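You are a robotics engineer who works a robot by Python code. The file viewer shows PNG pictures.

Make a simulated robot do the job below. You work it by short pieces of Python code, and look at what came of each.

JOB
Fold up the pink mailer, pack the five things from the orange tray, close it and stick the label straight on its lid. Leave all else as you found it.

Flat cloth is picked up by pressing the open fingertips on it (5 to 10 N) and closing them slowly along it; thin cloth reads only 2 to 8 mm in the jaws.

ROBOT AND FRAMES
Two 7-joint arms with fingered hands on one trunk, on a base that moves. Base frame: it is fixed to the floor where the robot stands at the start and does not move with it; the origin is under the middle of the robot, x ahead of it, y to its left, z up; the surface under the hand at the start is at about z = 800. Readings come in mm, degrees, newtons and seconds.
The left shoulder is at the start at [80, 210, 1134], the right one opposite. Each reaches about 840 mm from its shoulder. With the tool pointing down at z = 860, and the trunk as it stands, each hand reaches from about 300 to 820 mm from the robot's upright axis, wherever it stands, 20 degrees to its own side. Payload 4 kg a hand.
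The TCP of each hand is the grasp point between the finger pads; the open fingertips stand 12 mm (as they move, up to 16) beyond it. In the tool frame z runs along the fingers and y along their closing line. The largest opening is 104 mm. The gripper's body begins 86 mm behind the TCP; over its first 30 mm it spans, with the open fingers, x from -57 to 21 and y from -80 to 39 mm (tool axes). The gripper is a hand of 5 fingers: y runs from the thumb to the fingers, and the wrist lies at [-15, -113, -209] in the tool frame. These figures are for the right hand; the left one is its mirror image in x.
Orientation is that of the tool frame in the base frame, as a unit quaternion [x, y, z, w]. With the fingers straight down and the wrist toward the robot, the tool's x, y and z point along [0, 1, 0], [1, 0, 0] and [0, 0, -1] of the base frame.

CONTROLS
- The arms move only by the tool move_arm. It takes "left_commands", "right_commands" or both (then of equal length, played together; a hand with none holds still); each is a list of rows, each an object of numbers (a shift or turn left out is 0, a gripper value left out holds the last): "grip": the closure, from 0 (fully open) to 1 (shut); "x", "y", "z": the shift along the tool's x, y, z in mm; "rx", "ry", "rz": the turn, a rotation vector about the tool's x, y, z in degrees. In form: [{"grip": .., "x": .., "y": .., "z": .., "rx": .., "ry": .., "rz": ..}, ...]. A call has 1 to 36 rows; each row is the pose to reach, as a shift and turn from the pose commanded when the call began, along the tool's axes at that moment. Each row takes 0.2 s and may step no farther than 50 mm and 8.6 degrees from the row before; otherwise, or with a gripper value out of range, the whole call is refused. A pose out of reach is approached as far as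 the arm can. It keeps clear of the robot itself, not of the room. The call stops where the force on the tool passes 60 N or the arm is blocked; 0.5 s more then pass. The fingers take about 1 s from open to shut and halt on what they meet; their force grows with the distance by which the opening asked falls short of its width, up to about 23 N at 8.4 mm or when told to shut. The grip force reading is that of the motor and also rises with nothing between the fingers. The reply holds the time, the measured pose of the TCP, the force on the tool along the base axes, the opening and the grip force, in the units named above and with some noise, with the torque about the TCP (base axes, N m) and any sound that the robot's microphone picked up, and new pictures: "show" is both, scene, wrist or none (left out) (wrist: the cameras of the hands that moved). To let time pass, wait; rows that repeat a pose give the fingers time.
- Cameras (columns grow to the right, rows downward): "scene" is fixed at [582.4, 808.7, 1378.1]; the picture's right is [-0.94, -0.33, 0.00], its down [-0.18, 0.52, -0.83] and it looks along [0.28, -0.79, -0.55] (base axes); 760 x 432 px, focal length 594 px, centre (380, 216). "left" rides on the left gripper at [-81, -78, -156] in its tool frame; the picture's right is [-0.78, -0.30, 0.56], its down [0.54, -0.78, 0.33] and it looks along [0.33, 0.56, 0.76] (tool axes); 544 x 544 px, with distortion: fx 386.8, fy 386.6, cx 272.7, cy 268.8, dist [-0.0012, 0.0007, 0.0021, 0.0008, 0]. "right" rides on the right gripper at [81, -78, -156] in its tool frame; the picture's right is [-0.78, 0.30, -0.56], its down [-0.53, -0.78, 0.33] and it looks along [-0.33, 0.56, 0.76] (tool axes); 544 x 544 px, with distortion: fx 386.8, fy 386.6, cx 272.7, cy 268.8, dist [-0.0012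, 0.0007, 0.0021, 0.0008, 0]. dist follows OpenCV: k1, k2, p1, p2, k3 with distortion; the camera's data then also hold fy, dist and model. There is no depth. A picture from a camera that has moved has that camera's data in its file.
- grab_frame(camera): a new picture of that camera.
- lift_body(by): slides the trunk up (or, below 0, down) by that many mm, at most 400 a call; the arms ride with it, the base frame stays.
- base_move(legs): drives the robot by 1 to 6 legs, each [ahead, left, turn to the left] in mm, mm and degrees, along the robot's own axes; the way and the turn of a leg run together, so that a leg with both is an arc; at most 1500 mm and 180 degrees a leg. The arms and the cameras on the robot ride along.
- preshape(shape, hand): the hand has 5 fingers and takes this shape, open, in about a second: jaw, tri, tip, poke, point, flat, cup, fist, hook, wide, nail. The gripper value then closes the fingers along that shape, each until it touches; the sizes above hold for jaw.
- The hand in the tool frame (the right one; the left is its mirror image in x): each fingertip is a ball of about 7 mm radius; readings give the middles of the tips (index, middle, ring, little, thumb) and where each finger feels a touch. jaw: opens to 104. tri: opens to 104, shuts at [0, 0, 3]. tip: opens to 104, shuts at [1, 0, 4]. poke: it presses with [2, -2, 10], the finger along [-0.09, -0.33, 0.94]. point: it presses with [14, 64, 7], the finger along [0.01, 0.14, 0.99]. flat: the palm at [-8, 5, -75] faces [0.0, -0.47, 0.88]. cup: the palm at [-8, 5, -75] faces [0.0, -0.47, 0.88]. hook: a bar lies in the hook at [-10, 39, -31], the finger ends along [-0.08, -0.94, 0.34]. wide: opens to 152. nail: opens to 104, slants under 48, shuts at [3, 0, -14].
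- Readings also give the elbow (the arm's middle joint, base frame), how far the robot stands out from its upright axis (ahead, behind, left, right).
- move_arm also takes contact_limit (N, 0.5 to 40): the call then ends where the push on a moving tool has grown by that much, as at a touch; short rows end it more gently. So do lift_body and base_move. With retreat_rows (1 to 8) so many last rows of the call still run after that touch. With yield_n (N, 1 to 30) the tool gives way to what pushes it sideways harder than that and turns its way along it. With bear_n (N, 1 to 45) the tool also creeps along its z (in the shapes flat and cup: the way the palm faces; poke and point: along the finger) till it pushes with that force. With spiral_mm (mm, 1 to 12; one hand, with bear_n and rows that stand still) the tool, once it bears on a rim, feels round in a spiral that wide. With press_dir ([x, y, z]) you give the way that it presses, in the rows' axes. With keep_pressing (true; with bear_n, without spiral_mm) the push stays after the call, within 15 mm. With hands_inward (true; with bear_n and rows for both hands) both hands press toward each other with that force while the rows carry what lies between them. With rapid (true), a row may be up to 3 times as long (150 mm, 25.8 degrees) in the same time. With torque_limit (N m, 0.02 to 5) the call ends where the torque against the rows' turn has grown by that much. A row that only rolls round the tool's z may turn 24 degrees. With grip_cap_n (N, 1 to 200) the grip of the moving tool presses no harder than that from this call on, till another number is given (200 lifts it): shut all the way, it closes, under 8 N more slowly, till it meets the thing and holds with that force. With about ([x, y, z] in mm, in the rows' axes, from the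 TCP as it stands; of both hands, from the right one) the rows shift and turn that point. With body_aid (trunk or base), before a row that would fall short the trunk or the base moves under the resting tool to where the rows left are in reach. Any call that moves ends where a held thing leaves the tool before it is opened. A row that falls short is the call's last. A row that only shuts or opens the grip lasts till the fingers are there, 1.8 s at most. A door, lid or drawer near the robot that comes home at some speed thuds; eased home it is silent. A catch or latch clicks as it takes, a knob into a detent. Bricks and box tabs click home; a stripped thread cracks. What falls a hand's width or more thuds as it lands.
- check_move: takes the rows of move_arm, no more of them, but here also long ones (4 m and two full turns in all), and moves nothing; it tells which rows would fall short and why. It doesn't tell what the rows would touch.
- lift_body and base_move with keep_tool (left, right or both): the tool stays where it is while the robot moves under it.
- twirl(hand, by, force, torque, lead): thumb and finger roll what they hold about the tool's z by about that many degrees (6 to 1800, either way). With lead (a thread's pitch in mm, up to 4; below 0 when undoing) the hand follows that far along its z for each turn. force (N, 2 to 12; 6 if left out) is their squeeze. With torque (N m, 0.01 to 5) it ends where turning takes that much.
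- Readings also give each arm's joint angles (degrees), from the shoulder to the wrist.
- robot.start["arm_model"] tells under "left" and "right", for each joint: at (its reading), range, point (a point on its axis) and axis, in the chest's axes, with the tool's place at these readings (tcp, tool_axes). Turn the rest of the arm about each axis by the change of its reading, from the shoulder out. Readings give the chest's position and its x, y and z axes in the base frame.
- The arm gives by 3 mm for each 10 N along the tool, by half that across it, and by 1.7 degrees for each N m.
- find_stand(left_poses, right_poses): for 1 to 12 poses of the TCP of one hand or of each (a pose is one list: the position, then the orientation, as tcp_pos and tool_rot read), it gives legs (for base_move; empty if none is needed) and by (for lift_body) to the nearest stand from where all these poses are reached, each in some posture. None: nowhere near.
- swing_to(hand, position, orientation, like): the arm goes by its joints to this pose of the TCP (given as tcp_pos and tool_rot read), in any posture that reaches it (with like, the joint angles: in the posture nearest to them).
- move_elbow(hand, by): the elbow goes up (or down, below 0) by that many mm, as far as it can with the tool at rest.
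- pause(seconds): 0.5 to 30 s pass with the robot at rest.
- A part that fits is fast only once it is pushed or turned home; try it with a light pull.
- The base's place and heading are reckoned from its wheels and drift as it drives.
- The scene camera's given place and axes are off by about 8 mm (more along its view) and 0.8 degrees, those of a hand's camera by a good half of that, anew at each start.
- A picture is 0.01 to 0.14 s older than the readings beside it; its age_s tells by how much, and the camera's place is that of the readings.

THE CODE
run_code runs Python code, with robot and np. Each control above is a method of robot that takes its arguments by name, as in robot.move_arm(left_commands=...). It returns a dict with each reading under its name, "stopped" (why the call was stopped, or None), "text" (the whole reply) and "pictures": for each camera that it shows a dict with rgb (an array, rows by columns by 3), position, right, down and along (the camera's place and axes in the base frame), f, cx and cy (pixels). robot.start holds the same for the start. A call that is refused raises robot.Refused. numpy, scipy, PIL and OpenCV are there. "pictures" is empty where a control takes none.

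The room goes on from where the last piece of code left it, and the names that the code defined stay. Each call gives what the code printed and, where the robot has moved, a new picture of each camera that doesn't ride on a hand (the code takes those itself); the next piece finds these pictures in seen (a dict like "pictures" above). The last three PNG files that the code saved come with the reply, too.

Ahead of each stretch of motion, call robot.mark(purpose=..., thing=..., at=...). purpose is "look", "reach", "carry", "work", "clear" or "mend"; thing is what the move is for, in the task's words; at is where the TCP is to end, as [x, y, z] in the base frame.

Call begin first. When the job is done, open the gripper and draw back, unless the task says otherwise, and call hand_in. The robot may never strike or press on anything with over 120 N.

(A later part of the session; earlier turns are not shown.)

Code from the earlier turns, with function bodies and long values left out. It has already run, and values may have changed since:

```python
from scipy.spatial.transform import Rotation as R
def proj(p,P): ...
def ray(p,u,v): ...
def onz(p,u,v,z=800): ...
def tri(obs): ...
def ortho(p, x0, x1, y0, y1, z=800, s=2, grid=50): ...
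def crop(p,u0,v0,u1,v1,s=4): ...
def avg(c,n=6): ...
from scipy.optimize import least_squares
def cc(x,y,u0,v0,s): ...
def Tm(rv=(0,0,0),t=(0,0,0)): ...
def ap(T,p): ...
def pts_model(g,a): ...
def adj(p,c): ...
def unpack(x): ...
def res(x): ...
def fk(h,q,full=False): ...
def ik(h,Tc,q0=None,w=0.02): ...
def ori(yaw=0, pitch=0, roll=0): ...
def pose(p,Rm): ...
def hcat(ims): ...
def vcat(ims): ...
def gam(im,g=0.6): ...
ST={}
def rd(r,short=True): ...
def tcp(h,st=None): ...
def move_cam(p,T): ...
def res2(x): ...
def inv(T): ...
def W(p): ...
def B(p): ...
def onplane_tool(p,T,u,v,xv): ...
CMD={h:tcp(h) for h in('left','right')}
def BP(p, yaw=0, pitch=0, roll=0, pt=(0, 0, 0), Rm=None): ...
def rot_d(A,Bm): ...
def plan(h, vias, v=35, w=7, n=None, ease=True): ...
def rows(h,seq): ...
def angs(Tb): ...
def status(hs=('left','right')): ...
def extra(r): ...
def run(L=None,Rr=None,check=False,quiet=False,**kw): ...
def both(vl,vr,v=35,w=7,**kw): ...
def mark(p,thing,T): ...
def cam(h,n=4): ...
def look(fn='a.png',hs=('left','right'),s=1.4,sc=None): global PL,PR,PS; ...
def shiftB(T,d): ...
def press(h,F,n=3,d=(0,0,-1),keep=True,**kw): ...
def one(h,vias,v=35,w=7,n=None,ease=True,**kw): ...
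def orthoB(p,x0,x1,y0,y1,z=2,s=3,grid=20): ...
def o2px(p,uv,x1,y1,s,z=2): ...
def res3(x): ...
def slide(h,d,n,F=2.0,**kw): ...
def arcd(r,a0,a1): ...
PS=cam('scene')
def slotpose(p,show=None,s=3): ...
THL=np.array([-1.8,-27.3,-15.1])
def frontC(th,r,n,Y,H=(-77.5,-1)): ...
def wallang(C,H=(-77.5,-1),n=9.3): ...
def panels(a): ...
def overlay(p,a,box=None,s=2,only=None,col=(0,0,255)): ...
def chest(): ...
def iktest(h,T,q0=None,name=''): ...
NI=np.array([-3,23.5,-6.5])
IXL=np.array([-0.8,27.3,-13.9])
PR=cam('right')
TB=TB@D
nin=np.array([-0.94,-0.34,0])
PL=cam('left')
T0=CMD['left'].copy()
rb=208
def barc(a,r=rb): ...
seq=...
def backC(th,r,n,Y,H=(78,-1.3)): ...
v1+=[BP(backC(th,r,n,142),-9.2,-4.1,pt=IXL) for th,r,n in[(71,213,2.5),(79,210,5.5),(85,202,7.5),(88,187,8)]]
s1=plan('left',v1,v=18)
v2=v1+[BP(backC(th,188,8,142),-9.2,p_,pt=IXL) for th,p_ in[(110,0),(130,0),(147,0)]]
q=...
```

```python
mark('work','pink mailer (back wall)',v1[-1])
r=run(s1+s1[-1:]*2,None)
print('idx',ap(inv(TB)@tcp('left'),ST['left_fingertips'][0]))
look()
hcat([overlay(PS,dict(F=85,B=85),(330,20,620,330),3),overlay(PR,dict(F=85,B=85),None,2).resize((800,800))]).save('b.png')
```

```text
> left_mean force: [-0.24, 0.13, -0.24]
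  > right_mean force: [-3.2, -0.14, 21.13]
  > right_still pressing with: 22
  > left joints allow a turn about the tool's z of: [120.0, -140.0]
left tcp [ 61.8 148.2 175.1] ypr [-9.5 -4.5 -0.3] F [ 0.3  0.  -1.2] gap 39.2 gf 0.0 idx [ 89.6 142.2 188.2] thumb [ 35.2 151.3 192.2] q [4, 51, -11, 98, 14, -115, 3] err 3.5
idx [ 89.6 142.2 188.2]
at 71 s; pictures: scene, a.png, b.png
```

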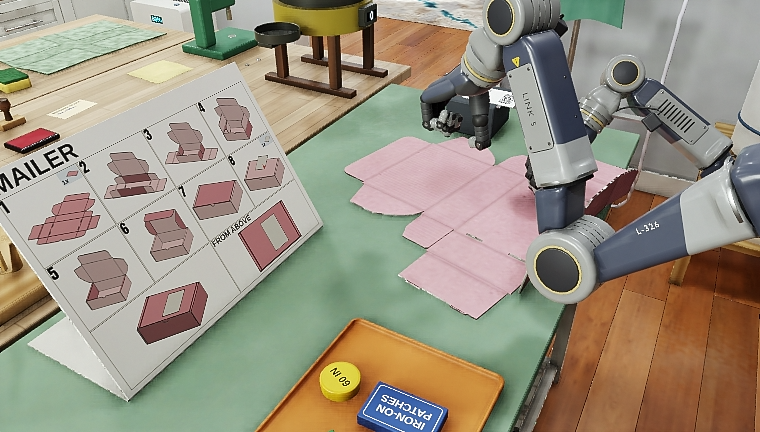

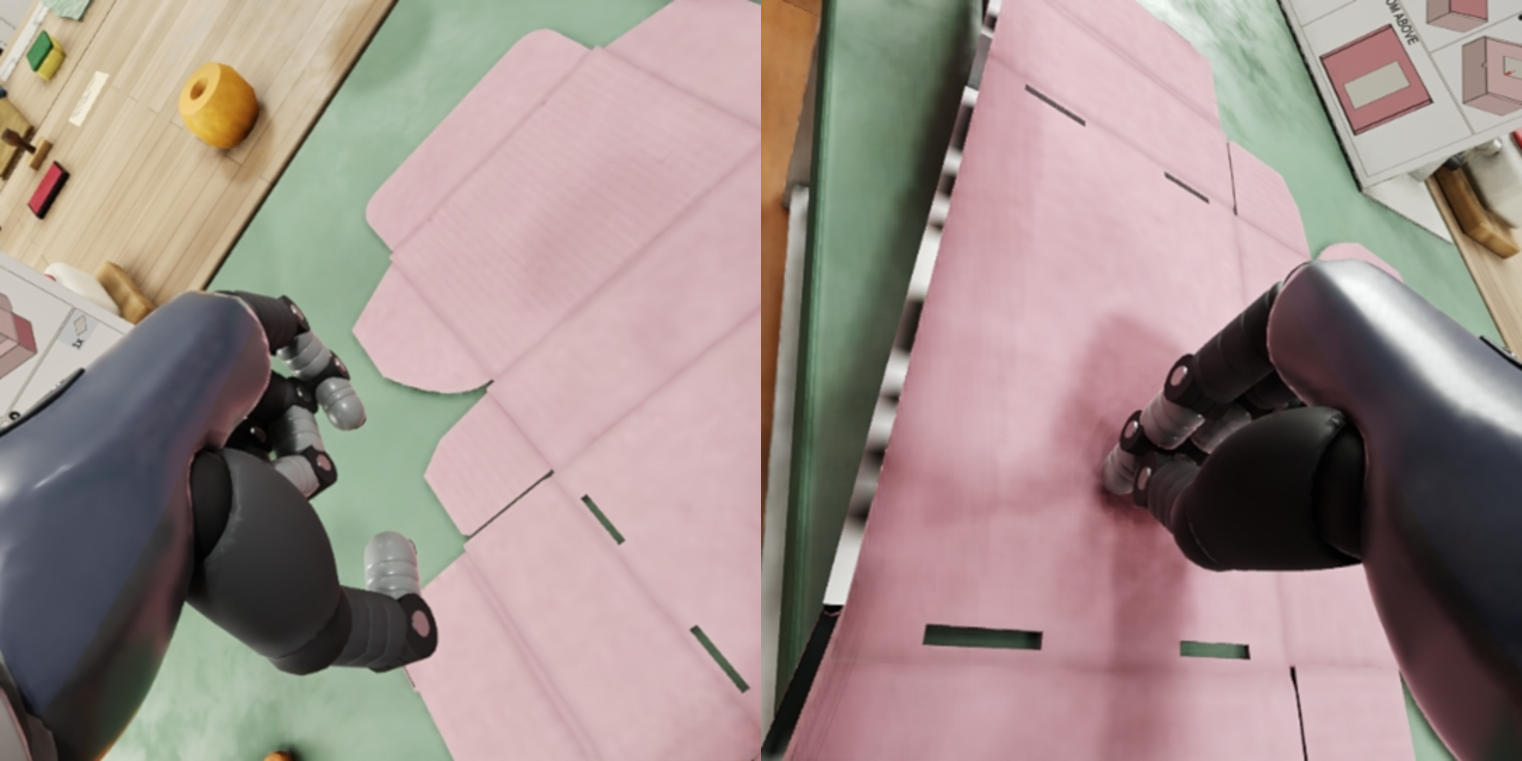

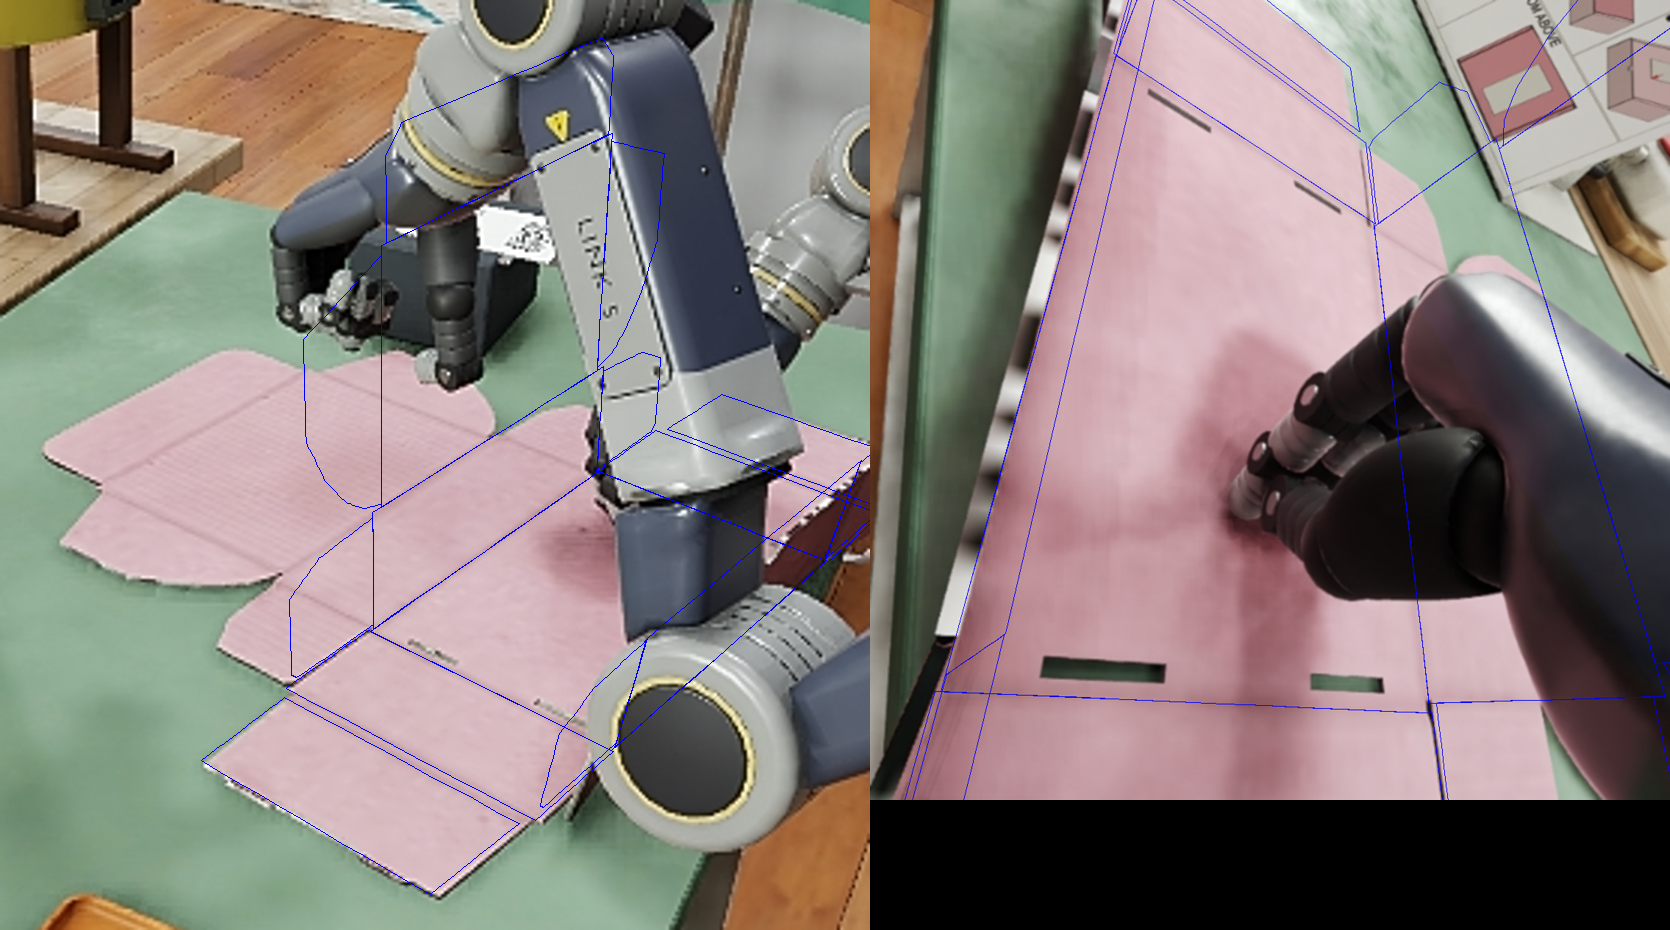

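```python
PL=cam('left');PR=cam('right'); D=slotpose(PR); 
ptsW={'table edge':[[565,300,803],[478,-205,803]],'card':[[945,72,803],[985,300,803]],'disp':[[747,-353,803]]}
for k,v in ptsW.items(): print(k,B(v).round(0).tolist())
orthoB(PL,-40,400,-120,320,s=2).save('a.png')
for yaw,p in[(-75,25),(-75,35),(-55,28),(-90,28)]:
    iktest('left',BP((185,135,15),yaw,p,pt=THL),name=f'{yaw},{p}')
```

```text
slots [[38.3, -113.8], [-42.5, -115.1]]
shift [-3.9 -0.6] turn 0.89
table edge [[-195.0, 326.0, 1.0], [-70.0, -171.0, 1.0]]
card [[244.0, 272.0, 1.0], [188.0, 496.0, 1.0]]
disp [[236.0, -197.0, 1.0]]
-75,25 [  6.  65.  16.  14.  48. -83. -98.] err 0.1 elbow [-130.  224.  191.] wrist [160. 294. 155.]
-75,35 [   9.   68.   24.    3.   50.  -83. -108.] err 0.2 elbow [-126.  239.  205.] wrist [154. 315. 125.]
-55,28 [  3.  47.  12.  45.  54. -72. -79.] err 0.0 elbow [-187.  207.  115.] wrist [103. 282. 146.]
-90,28 [   7.   71.   18.    3.   45.  -88. -110.] err 20.5 elbow [-118.  233.  220.] wrist [169. 296. 156.]
at 71 s; pictures: a.png
```

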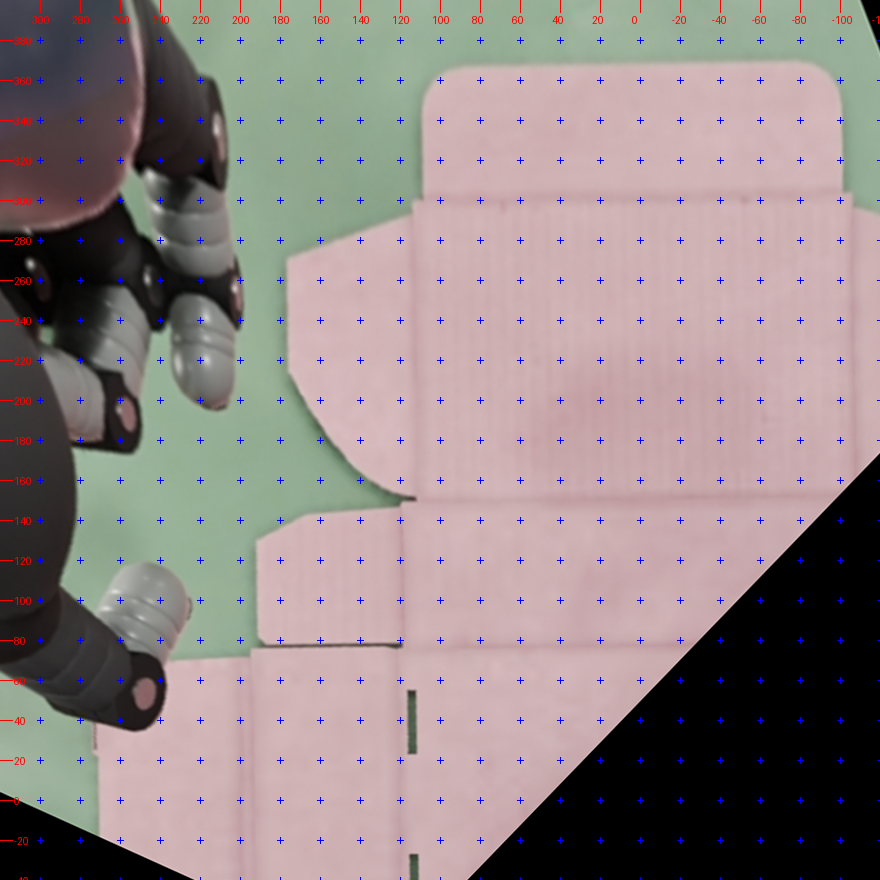

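```python
TB=TB@D; CMD['right']=tcp('right'); CMD['left']=tcp('left')
vl=[BP((150,165,110),-45,18,pt=THL),BP((177,168,20),-65,32,pt=THL)]
vr=[(BP((-10,-58,70),58,6),0.9),(BP((-60,-28,100),15,9),0.55),(BP((-81,-17,88),2,10),0.55),(BP((-82,-15,53),0,10),0.55)]
both(vl,vr,check=True)
mark('mend','pink mailer (tilt it by the front wall)',vr[-1][0])
r=both(vl,vr)
print('elbow',B(ST['left_elbow']))
look()
```

```text
CHECK 13 every row is in reach
left fingertips at the last pose, as now bent (base frame): [[839.0, -37.0, 850.0], [848.0, 7.0, 862.0], [864.0, 14.0, 867.0], [875.0, 19.0, 873.0], [838.0, 10.0, 822.0]]
right fingertips at the last pose, as now bent (base frame): [[528.0, -53.0, 842.0], [524.0, -70.0, 842.0], [519.0, -85.0, 844.0], [513.0, -100.0, 857.0], [528.0, -62.0, 846.0]]
  > left joints allow a turn about the tool's z of: [20.0, -200.0]
  > right joints allow a turn about the tool's z of: [30.0, -270.0]
left tcp [191.9 141.4  22.4] ypr [-65.   31.6   0.2] F [-0.4 -0.6  0.2] gap 39.2 gf 0.1 idx [197.  127.   49.7] thumb [177.2 169.6  20.5] q [12, 50, 3, 39, 66, -82, -88] err 1.2
right tcp [-82.2 -14.6  42.1] ypr [-0.1  9.5 -0.4] F [-0.2 -0.1 -1.2] gap 44.4 gf 0.0 idx [-51.8  -8.6  43.4] thumb [-111.8  -15.8   33.3] q [-31, 6, -23, 122, -35, -96, 42] err 10.9
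elbow [-169.6  248.8  126.5]
at 75 s; pictures: scene, a.png
```

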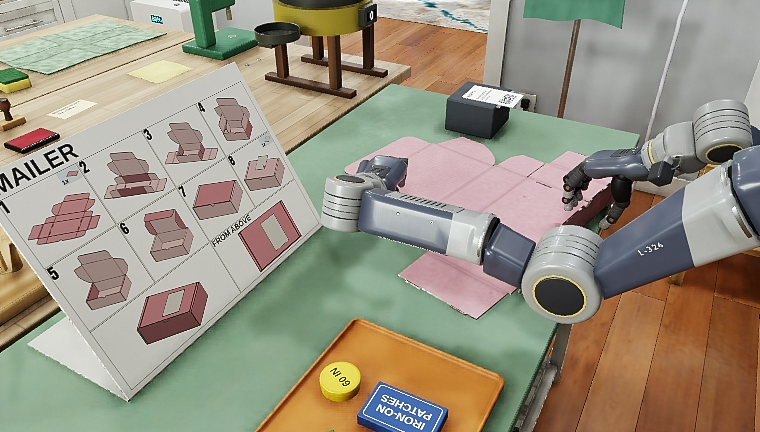

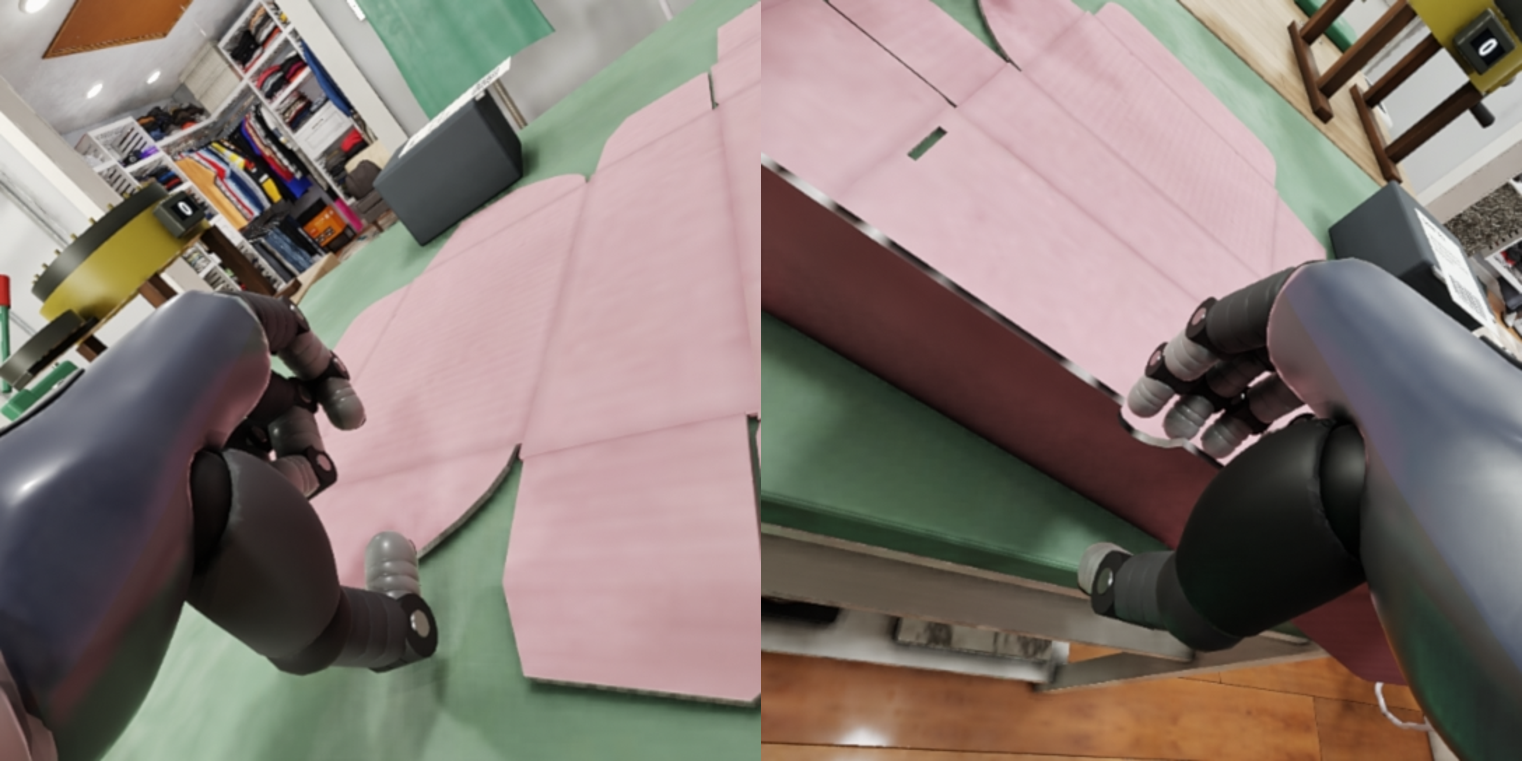

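```python
import re,ast
def sync(h,verbose=True):
    # read the commanded pose from check_move (moves nothing)
    def tips(**k):
        t=robot.check_move(**{h+'_commands':[dict(k) or {'x':0.}]})['text']
        m=re.search(h+r' fingertips at the last pose[^:]*: (\[\[.*?\]\])',t); return np.array(ast.literal_eval(m.group(1))).mean(0)
    p0=tips(); ex=tips(x=300.)-p0; ez=tips(z=-300.)-p0
    Rm=R.align_vectors([ex,ez],[[300,0,0],[0,0,-300]])[0].as_matrix()
    T=pose(p0-Rm@np.mean(ST[h+'_fingertips'],0),Rm)
    if verbose: print('sync',h,'cmd-measured',TB[:3,:3].T@(T[:3,3]-tcp(h)[:3,3]),round(rot_d(T,tcp(h)),2),'cmd-tracked',TB[:3,:3].T@(T[:3,3]-CMD[h][:3,3]),round(rot_d(T,CMD[h]),2))
    CMD[h]=T
sync('right'); sync('left')
def rotB(T,axis,ang,about):
    A=TB@Tm(t=about)@Tm(np.array(axis,float)*ang)@Tm(t=-np.array(about,float))@inv(TB); return A@T
T0=CMD['right'].copy()
mark('mend','pink mailer (tilt it by the front wall)',rotB(T0,(0,1,0),10.6,(371,0,0)))
r=run(None,[(T0,1.0)],grip_cap_n=10)
r=one('right',[rotB(T0,(0,1,0),a,(371,0,0)) for a in(5,10.6)],v=22)
look()
```

```text
sync right cmd-measured [ 0.9 -1.1 -0.3] 0.05 cmd-tracked [  0.8  -0.8 -11.2] 0.58
sync left cmd-measured [ 0.7 -0.5 -0.8] 0.3 cmd-tracked [ 0.8  0.4 -0. ] 0.43
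  > left_mean force: [0.01, -0.11, -0.04]
  > right_mean force: [0.1, -0.01, 0.01]
  > right_touch: [[6.9, 0.4, 4.8], [-11.6, 0.1, 5.3], [-27.6, -1.7, 0.2], [-42.3, -3.5, -10.3], [-0.8, -2.9, 1.8]]
  > right joints allow a turn about the tool's z of: [30.0, -270.0]
right tcp [-82.2 -14.8  41.7] ypr [ 0.   9.5 -0.4] F [-0.8  1.2 -0.7] gap 0.0 gf 10.1 idx [-77.   -8.6  38.5] thumb [-90.3 -14.5  37.5] q [-31, 6, -23, 121, -35, -96, 42] err 1.4
  > right_touch: [[6.1, -0.4, 3.5], [-11.8, -1.4, 3.9], [-26.8, -2.3, 0.7], [-42.9, -3.6, -12.8], [0.0, -2.8, 3.0]]
  > right joints allow a turn about the tool's z of: [130.0, -40.0]
right tcp [-66.  -16.3 123. ] ypr [ 0.1 -0.7 -0.2] F [ 0.4  0.7 -0.4] gap 0.0 gf 9.7 idx [-61.5 -10.2 118.9] thumb [-74.5 -15.4 120.2] q [-59, 32, 18, 119, -38, -115, 16] err 1.4
at 80 s; pictures: scene, a.png
```

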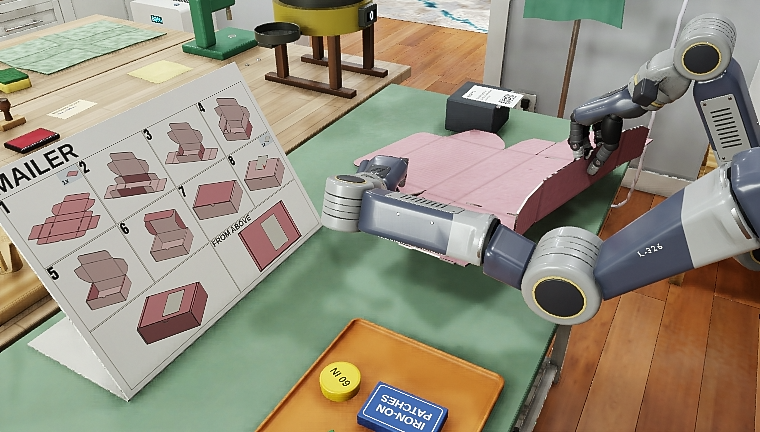

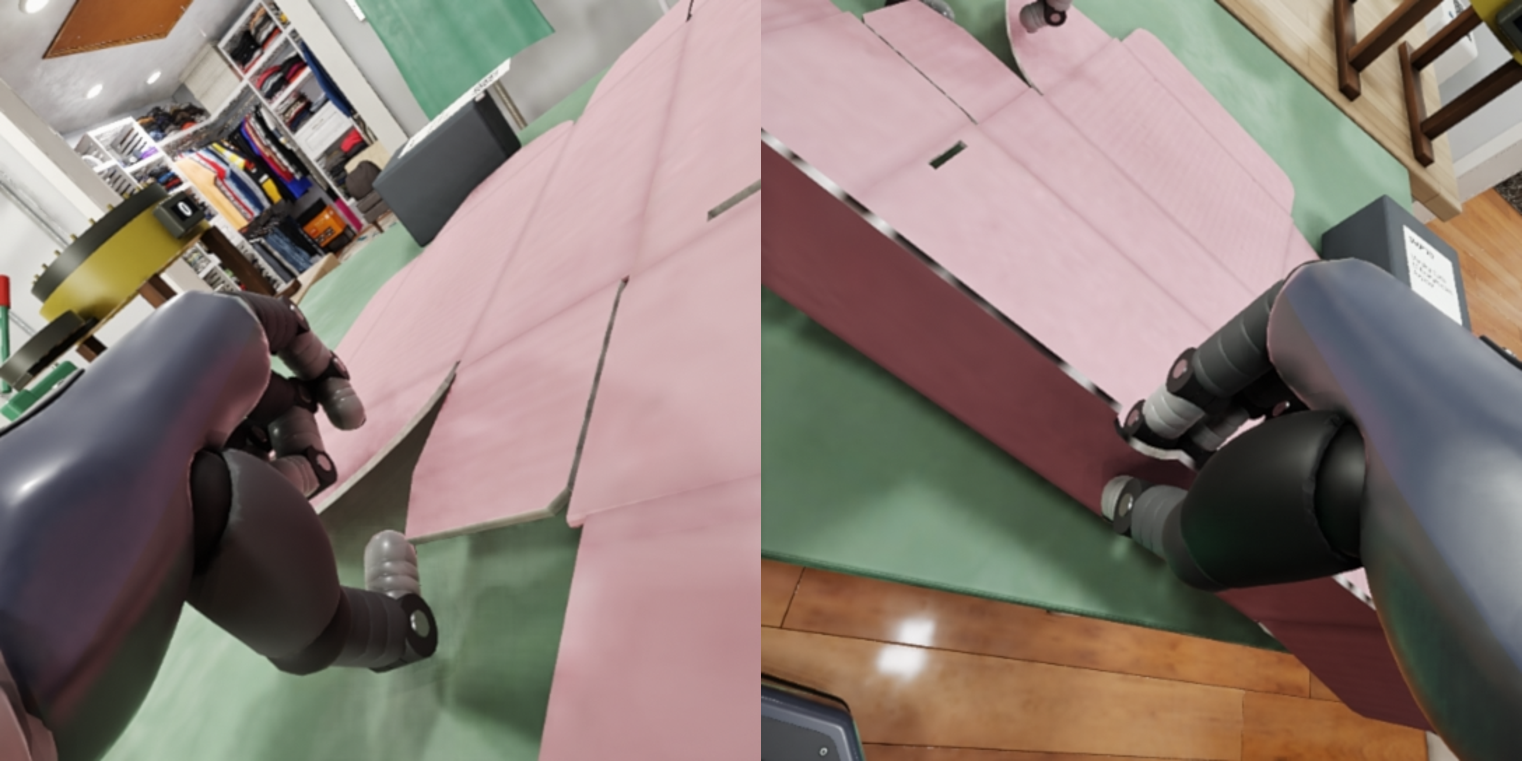

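```python
X,e=tri([(PL,458/1.4-.5,362/1.4-.5),(PR,(1043-761)/1.4-.5,95/1.4-.5)]); print('lid corner',B(X),e)
def onplaneB(p,u,v,axis,val):
    o=B(p['position']); d=TB[:3,:3].T@ray(p,u,v); return o+d*(val-o[axis])/d[axis]
print('corner by left cam at Y=113',onplaneB(PL,458/1.4-.5,362/1.4-.5,1,113))
print('flap corner at Y=177',onplaneB(PL,318/1.4-.5,513/1.4-.5,1,177),'ear',onplaneB(PL,406/1.4-.5,540/1.4-.5,1,192))
TBsave=TB.copy(); TB=TB@Tm(t=(371,0,0))@Tm((0,10.6,0))@Tm(t=(-371,0,0))
im=overlay(PL,dict(F=85),(180,180,500,500),3); TB=TBsave; im.save('a.png')
```

```text
lid corner [170.1  92.6  31.3] [0.5680514317045315, 0.5680514317046295]
corner by left cam at Y=113 [154.5 113.   43.7]
flap corner at Y=177 [173.9 177.   53. ] ear [130.9 192.   56.6]
at 80 s; pictures: a.png
```

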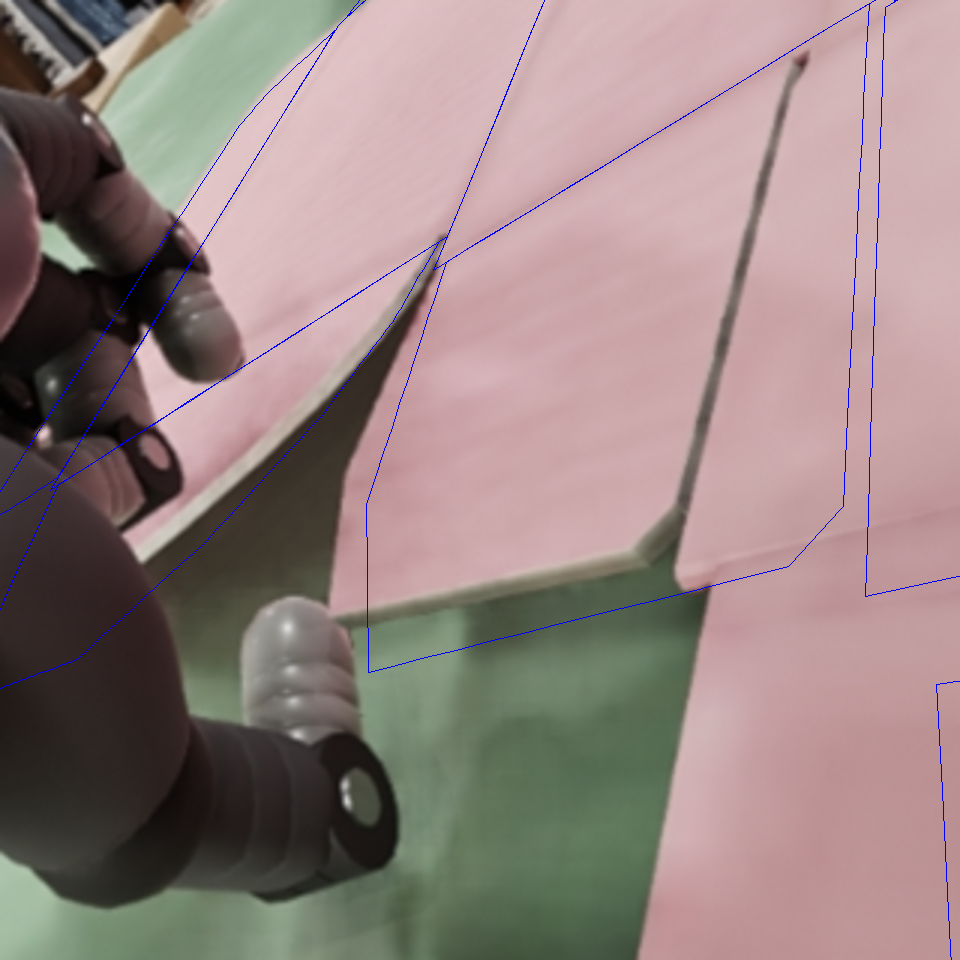

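```python
def keypts(a):
    P=panels(a); K={}
    for sn,s in(('L',1),('R',-1)):
        for fn,f in(('F',-1),('B',1)):
            k=sn+fn; K['base'+k]=np.array([f*79,s*118,2.]); K['s0'+k]=np.array([f*25.1,s*113.9,2.]); K['s1'+k]=np.array([f*56.9,s*113.9,2.])
            e=P['e'+k]; K['eb'+k]=e[2];K['e1'+k]=e[3];K['e2'+k]=e[4];K['e0'+k]=e[5]
            K['out'+k]=P[sn+'o'][1 if f<0 else 2]; K['inn'+k]=P[sn+'i'][1 if f<0 else 2]; K['top'+k]=P[fn][2 if s>0 else 1]
        K['lid0'+sn]=P['lid'][3 if s>0 else 0]; K['lid1'+sn]=P['lid'][2 if s>0 else 1]; K['d1'+sn]=P['d'+sn][5]; K['d2'+sn]=P['d'+sn][4]
    K['nL']=P['F'][1]*(107/236)+P['F'][2]*(129/236); K['nR']=P['F'][1]*(129/236)+P['F'][2]*(107/236)
    return K
def fit(obs,a0,free,pose6=(5,5,0.3,0.2,0.2,3),p0=None,asd=15):
    p0=np.zeros(6) if p0 is None else np.array(p0,float)
    def f(x):
        a=dict(a0); a.update(zip(free,x[6:])); K=keypts(a); T=TB@Tm(x[3:6],x[:3])
        return np.concatenate([(proj(p,ap(T,K[k]))-uv)/1.5 for p,k,uv in obs]+[(x[:6]-p0)/np.array(pose6),(x[6:]-[a0.get(k,0) for k in free])/asd])
    s=least_squares(f,np.concatenate([p0,[a0.get(k,0) for k in free]]),loss='soft_l1'); a=dict(a0); a.update(zip(free,s.x[6:].round(1).tolist()))
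    print('pose',s.x[:6],'angles',{k:a[k] for k in free},'res px',(np.linalg.norm(s.fun[:2*len(obs)].reshape(-1,2),axis=1)*1.5).round(1))
    return Tm(s.x[3:6],s.x[:3]),a
def lk(p,d,off=0,s=1.4): return [(p,k,np.array([(u-off)/s-.5,v/s-.5])) for k,(u,v) in d.items()]
obs=lk(PL,{'baseLB':(627,278),'lid0L':(458,362),'e1LB':(406,540),'ebLB':(553,513),'outLB':(568,525),'s1LB':(708,215),'baseRB':(689,18),'lid0R':(573,122)})+lk(PR,{'baseLB':(977,122),'lid0L':(1043,95),'s1LB':(964,143),'s0LB':(933,166),'outLB':(863,20),'lid1L':(1120,38)},761)
T,a=fit(obs,dict(F=85),['B','lid'],pose6=(20,20,30,10,10,10),p0=(6,0,68,0,10.6,0))
print(ap(T,panels(a)['dL'])); print(ap(T,panels(a)['eLB']))
TBsave=TB.copy(); TB=TB@T
im=hcat([overlay(PL,a,(180,180,500,500),3),overlay(PS,a,(330,100,670,300),2)]); TB=TBsave; im.save('a.png')
```

```text
pose [11.3 -4.4 60.4 -0.3 11.7 -4.8] angles {'B': 2.0, 'lid': 1.1} res px [2.2 1.5 3.8 1.3 3.  7.1 0.3 0.7 1.2 0.9 0.8 1.1 8.9 1.8]
[[171.5  92.3  31.7]
 [176.7 107.9  30.9]
 [187.8 122.   29.2]
 [208.9 137.3  26. ]
 [238.7 149.8  21.5]
 [293.2 145.1  13.3]
 [311.4  80.4  10.6]]
[[ 99.9 106.4  43.9]
 [105.6 174.2  43. ]
 [109.8 177.8  42.3]
 [156.5 173.8  34.3]
 [167.1 147.8  32.5]
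 [167.3 100.7  32.4]]
at 80 s; pictures: a.png
```

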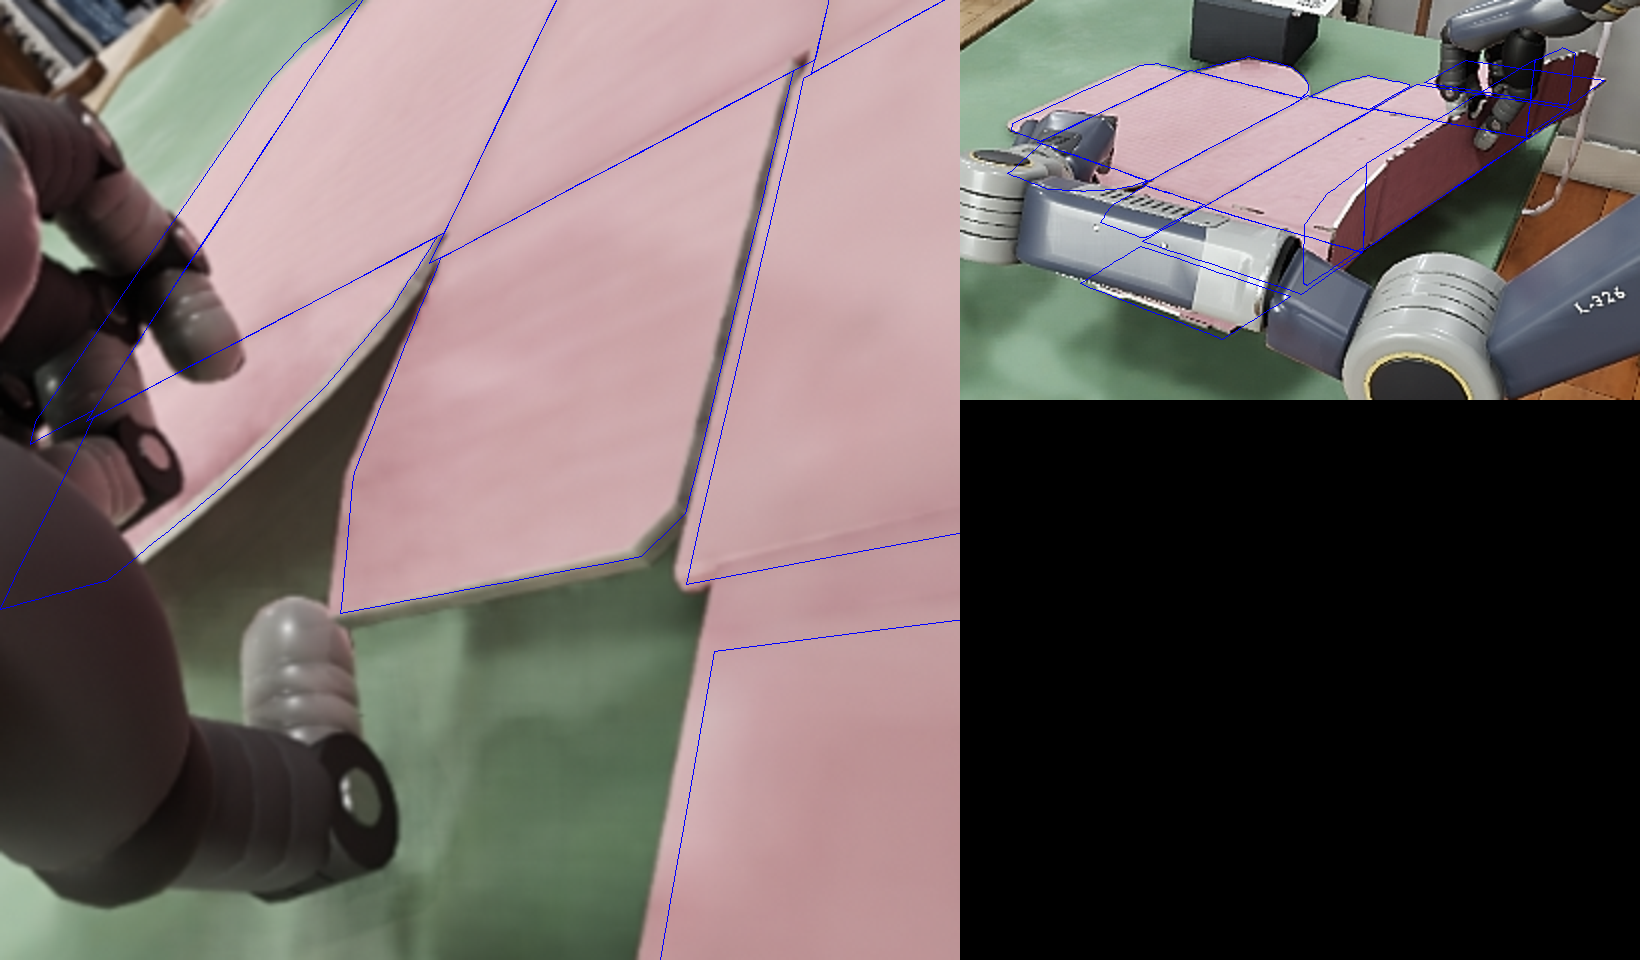

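```python
Tb=inv(TB)@CMD['right']; p=Tb[:3,3]
tg=BP(p+[3,0,21],4.5,3)
r=one('right',[BP(p+[2,0,14],1,2),tg],v=9,w=2.5)
print('elbows',B(ST['right_elbow']),B(ST['left_elbow']))
look()
```

```text
> right_touch: [[8.0, 0.8, 3.8], [-9.5, -0.9, 4.7], -, -, [-0.6, -2.6, 2.7]]
  > right joints allow a turn about the tool's z of: [130.0, -100.0]
right tcp [-62.8 -15.3 144.9] ypr [4.3 2.9 0.1] F [-0.4 -0.5 -0.5] gap 0.0 gf 9.6 idx [-56.3  -8.3 140.3] thumb [-71.1 -14.9 141.6] q [-61, 35, 21, 122, -38, -113, 9] err 0.7
elbows [-307.2  -81.4   74.4] [-171.   251.   120.7]
at 82 s; pictures: scene, a.png
```

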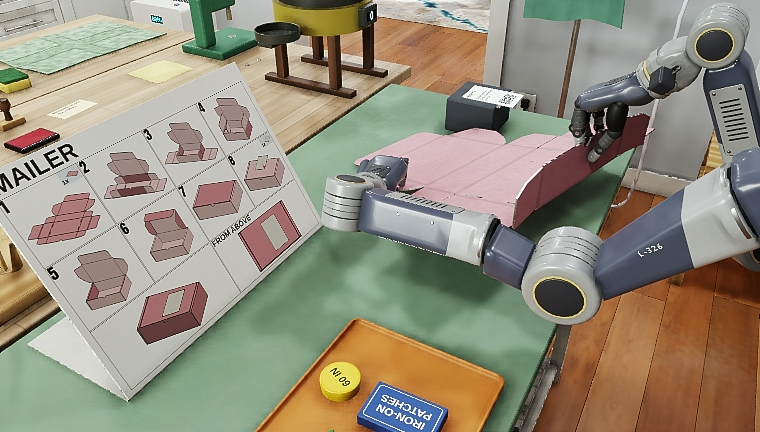

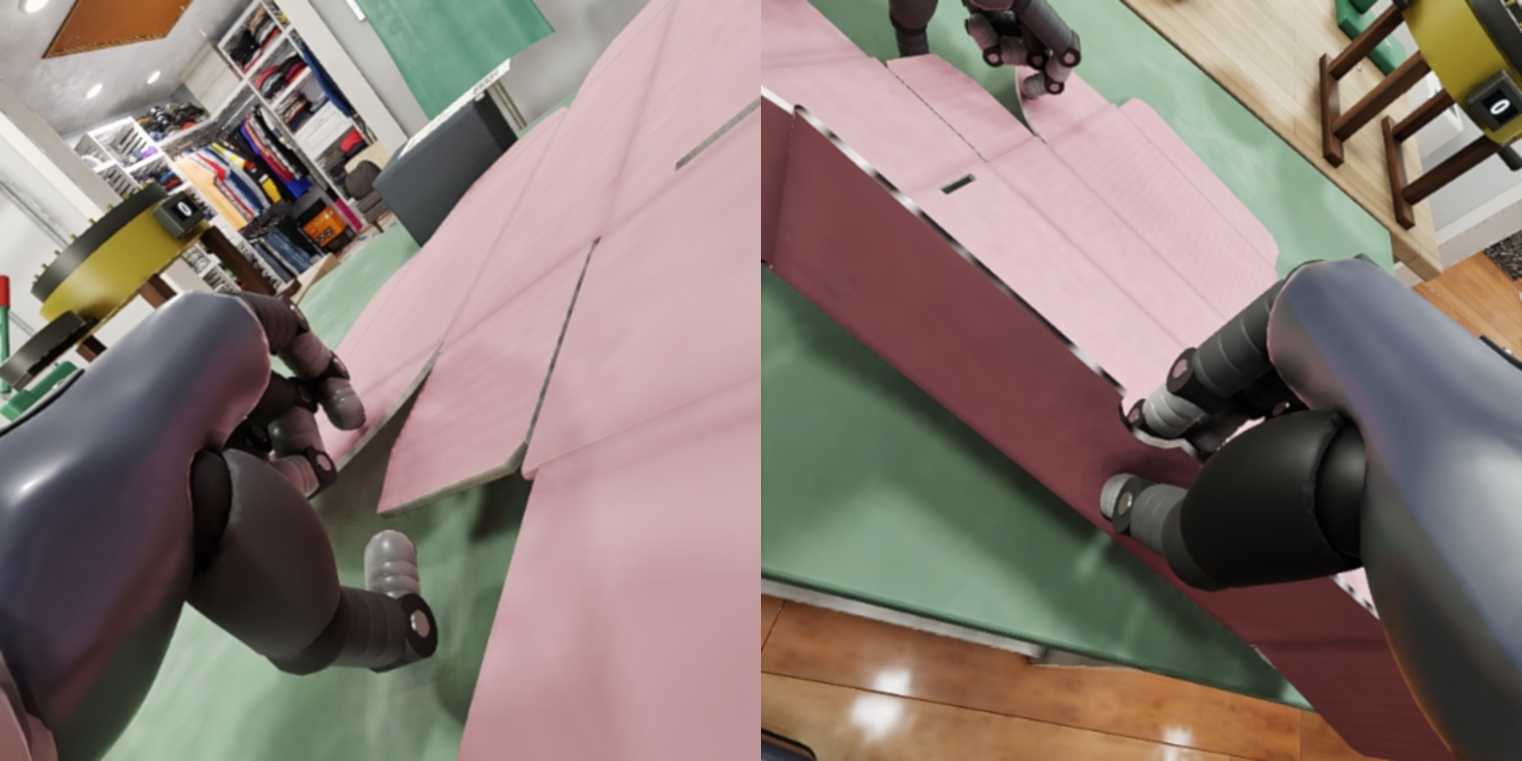

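```python
obs=lk(PL,{'baseLB':(598,238),'lid0L':(441,344),'e1LB':(378,512),'ebLB':(513,460),'outLB':(523,473),'s1LB':(677,166),'lid0R':(567,108)})+lk(PR,{'baseLB':(988,161),'lid0L':(1046,142),'s1LB':(972,176),'s0LB':(944,191),'outLB':(880,60),'lid1L':(1118,104),'e1LB':(932,54)},761)
T,a=fit(obs,dict(F=85),['B','lid','Lo'],pose6=(20,20,30,10,10,10),p0=(11,0,78,0,14,-3))
print(ap(T,panels(a)['dL'])); print(ap(T,panels(a)['eLB'])); Ttilt=T; status()
```

```text
pose [12.1 -4.2 78.4  0.3 14.5 -4.7] angles {'B': 1.7, 'lid': 0.9, 'Lo': 0.5} res px [0.4 3.2 2.8 4.  1.7 3.6 0.3 1.5 2.3 3.2 0.7 3.6 1.8 4. ]
[[170.5  93.1  42.7]
 [175.7 108.7  41.7]
 [186.7 122.8  39.6]
 [207.6 138.2  35.4]
 [237.  150.8  29.3]
 [290.9 146.3  17.9]
 [309.   81.6  13.4]]
[[ 99.7 107.   58.9]
 [105.3 174.7  58.5]
 [109.5 178.4  57.6]
 [155.6 174.6  47.1]
 [166.1 148.6  44.3]
 [166.4 101.4  43.7]]
left tcp [191.7 141.3  22.4] ypr [-65.1  31.6   0.2] F [-0.2  0.6 -0.2] gap 39.2 gf 0.1 idx [196.8 126.8  49.7] thumb [177.1 169.4  20.5] q [12, 50, 3, 40, 66, -82, -87] err 1.2
right tcp [-62.8 -15.3 144.9] ypr [4.3 2.9 0.1] F [-0.4 -0.5 -0.5] gap 0.0 gf 9.6 idx [-56.3  -8.3 140.3] thumb [-71.1 -14.9 141.6] q [-61, 35, 21, 122, -38, -113, 9] err 0.7
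at 82 s; pictures: none, as the robot has not moved
```

```python
vl=[BP((195,149,20),-63,32,pt=THL),BP((207,121,20),-62,32,pt=THL)]
q=iktest('left',vl[-1]); one('left',vl,v=14,check=True)
mark('reach','pink mailer (back wall, under the lid flap)',vl[-1])
r=one('left',vl,v=14)
print('elbow',B(ST['left_elbow']))
look()
```

```text
[  6.  54.   3.  33.  67. -72. -87.] err 0.0 elbow [-157.  231.  137.] wrist [139. 284. 139.]
CHECK 6 every row is in reach
left fingertips at the last pose, as now bent (base frame): [[849.0, -92.0, 850.0], [857.0, -48.0, 862.0], [872.0, -40.0, 867.0], [883.0, -34.0, 873.0], [846.0, -45.0, 822.0]]
  > right_touch: [[7.2, 1.1, 3.7], [-10.3, -0.9, 4.4], [-26.4, -3.1, -0.1], -, [-0.2, -2.4, 2.8]]
  > left joints allow a turn about the tool's z of: [20.0, -180.0]
left tcp [223.7  94.8  22.6] ypr [-61.9  32.1  -0.5] F [-0.1 -0.2  0. ] gap 39.2 gf 0.1 idx [229.7  81.   50.1] thumb [207.5 122.1  20.5] q [7, 53, 3, 34, 66, -73, -86] err 1.1
elbow [-158.   232.   135.1]
at 83 s; pictures: scene, a.png
```

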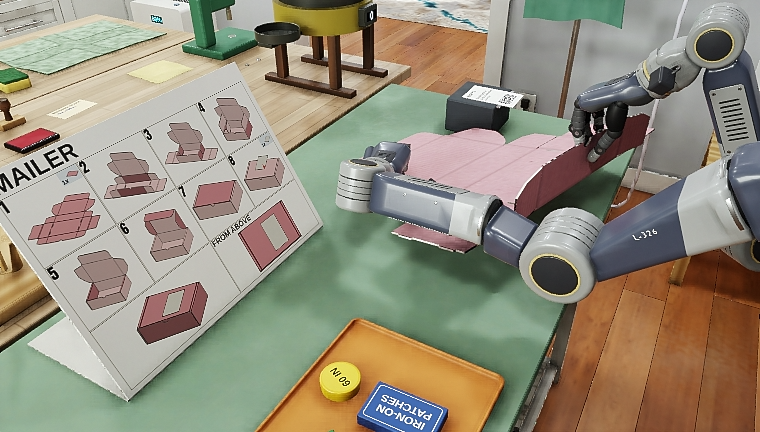

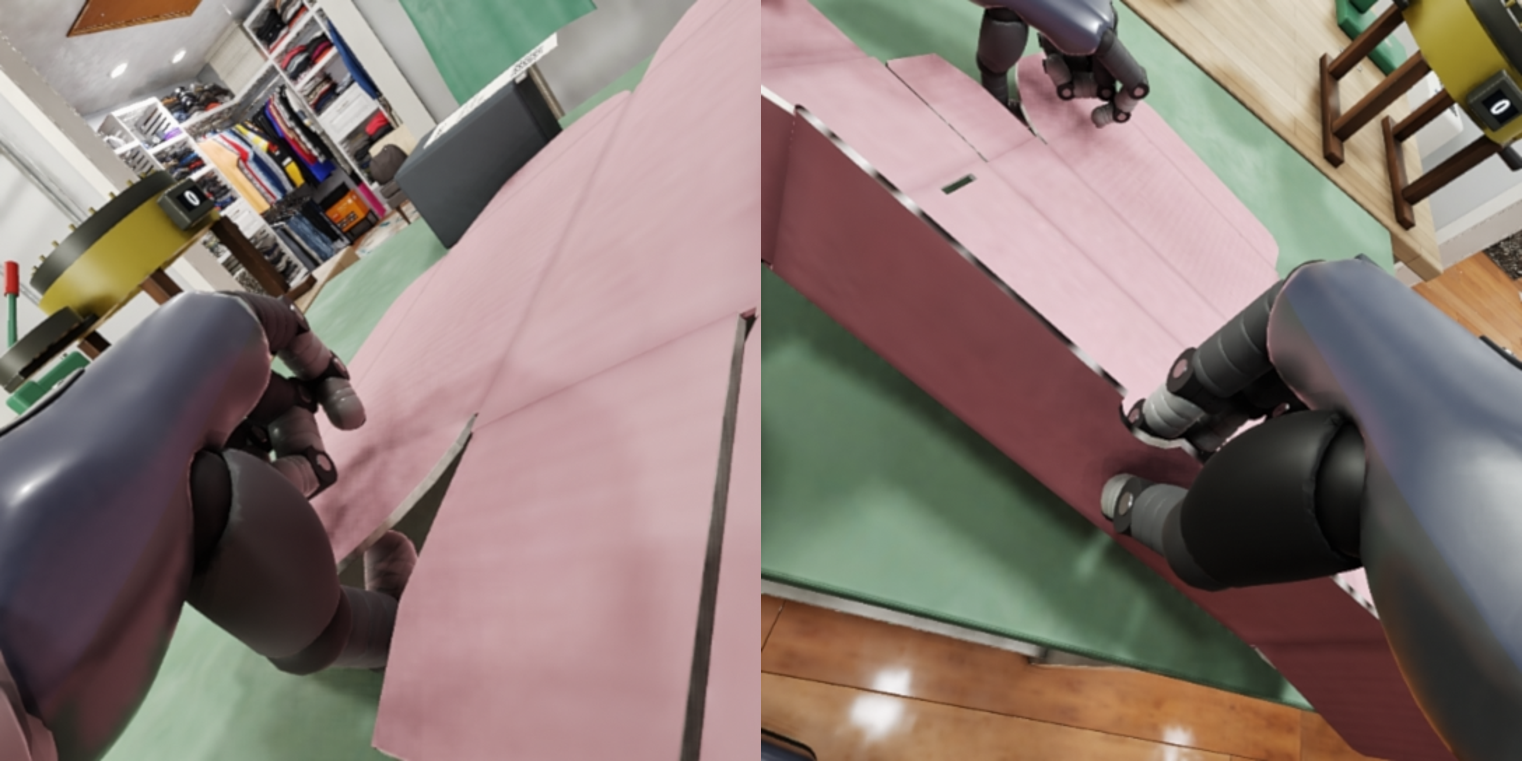

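```python
p=(inv(TB)@CMD['right'])[:3,3]
vr=[BP(p+[-5,0,-50],2,6),BP(p+[-12,0,-101],0,8)]
mark('work','pink mailer (hold the base down)',BP((-47,-18,18),-3,-5))
r=one('right',vr,v=25)
vr=[(BP((-68,-16,42),-1,4),0.6),(BP((-47,-18,36),-3,-5),0.0)]
r=one('right',vr,n=5)
look()
```

```text
> left_touch: [-, -, -, -, [-2.7, -24.0, -21.1]]
  > right_touch: [[5.3, 0.5, 4.9], [-11.6, -1.3, 4.3], [-27.1, -3.2, 0.7], -, [-0.3, -3.7, 3.5]]
  > right joints allow a turn about the tool's z of: [180.0, -100.0]
right tcp [-75.9 -15.6  45.5] ypr [ 0.2  8.2 -0.1] F [-0.5  2.   3. ] gap 0.0 gf 10.6 idx [-70.6 -10.4  42.4] thumb [-84.4 -15.   40.7] q [-69, 9, 20, 121, -36, -95, 36] err 1.6
  > left_touch: [-, -, -, -, [-2.0, -22.9, -20.9]]
  > right joints allow a turn about the tool's z of: [170.0, -240.0]
right tcp [-46.4 -19.4  35.4] ypr [-3. -5.  0.] F [ 0.4 -0.  -1.1] gap 66.6 gf 0.1 idx [ -8.6 -15.4  27.3] thumb [-90.4 -17.2  36.4] q [-60, 22, 26, 111, -30, -102, 26] err 1.6
at 88 s; pictures: scene, a.png
```

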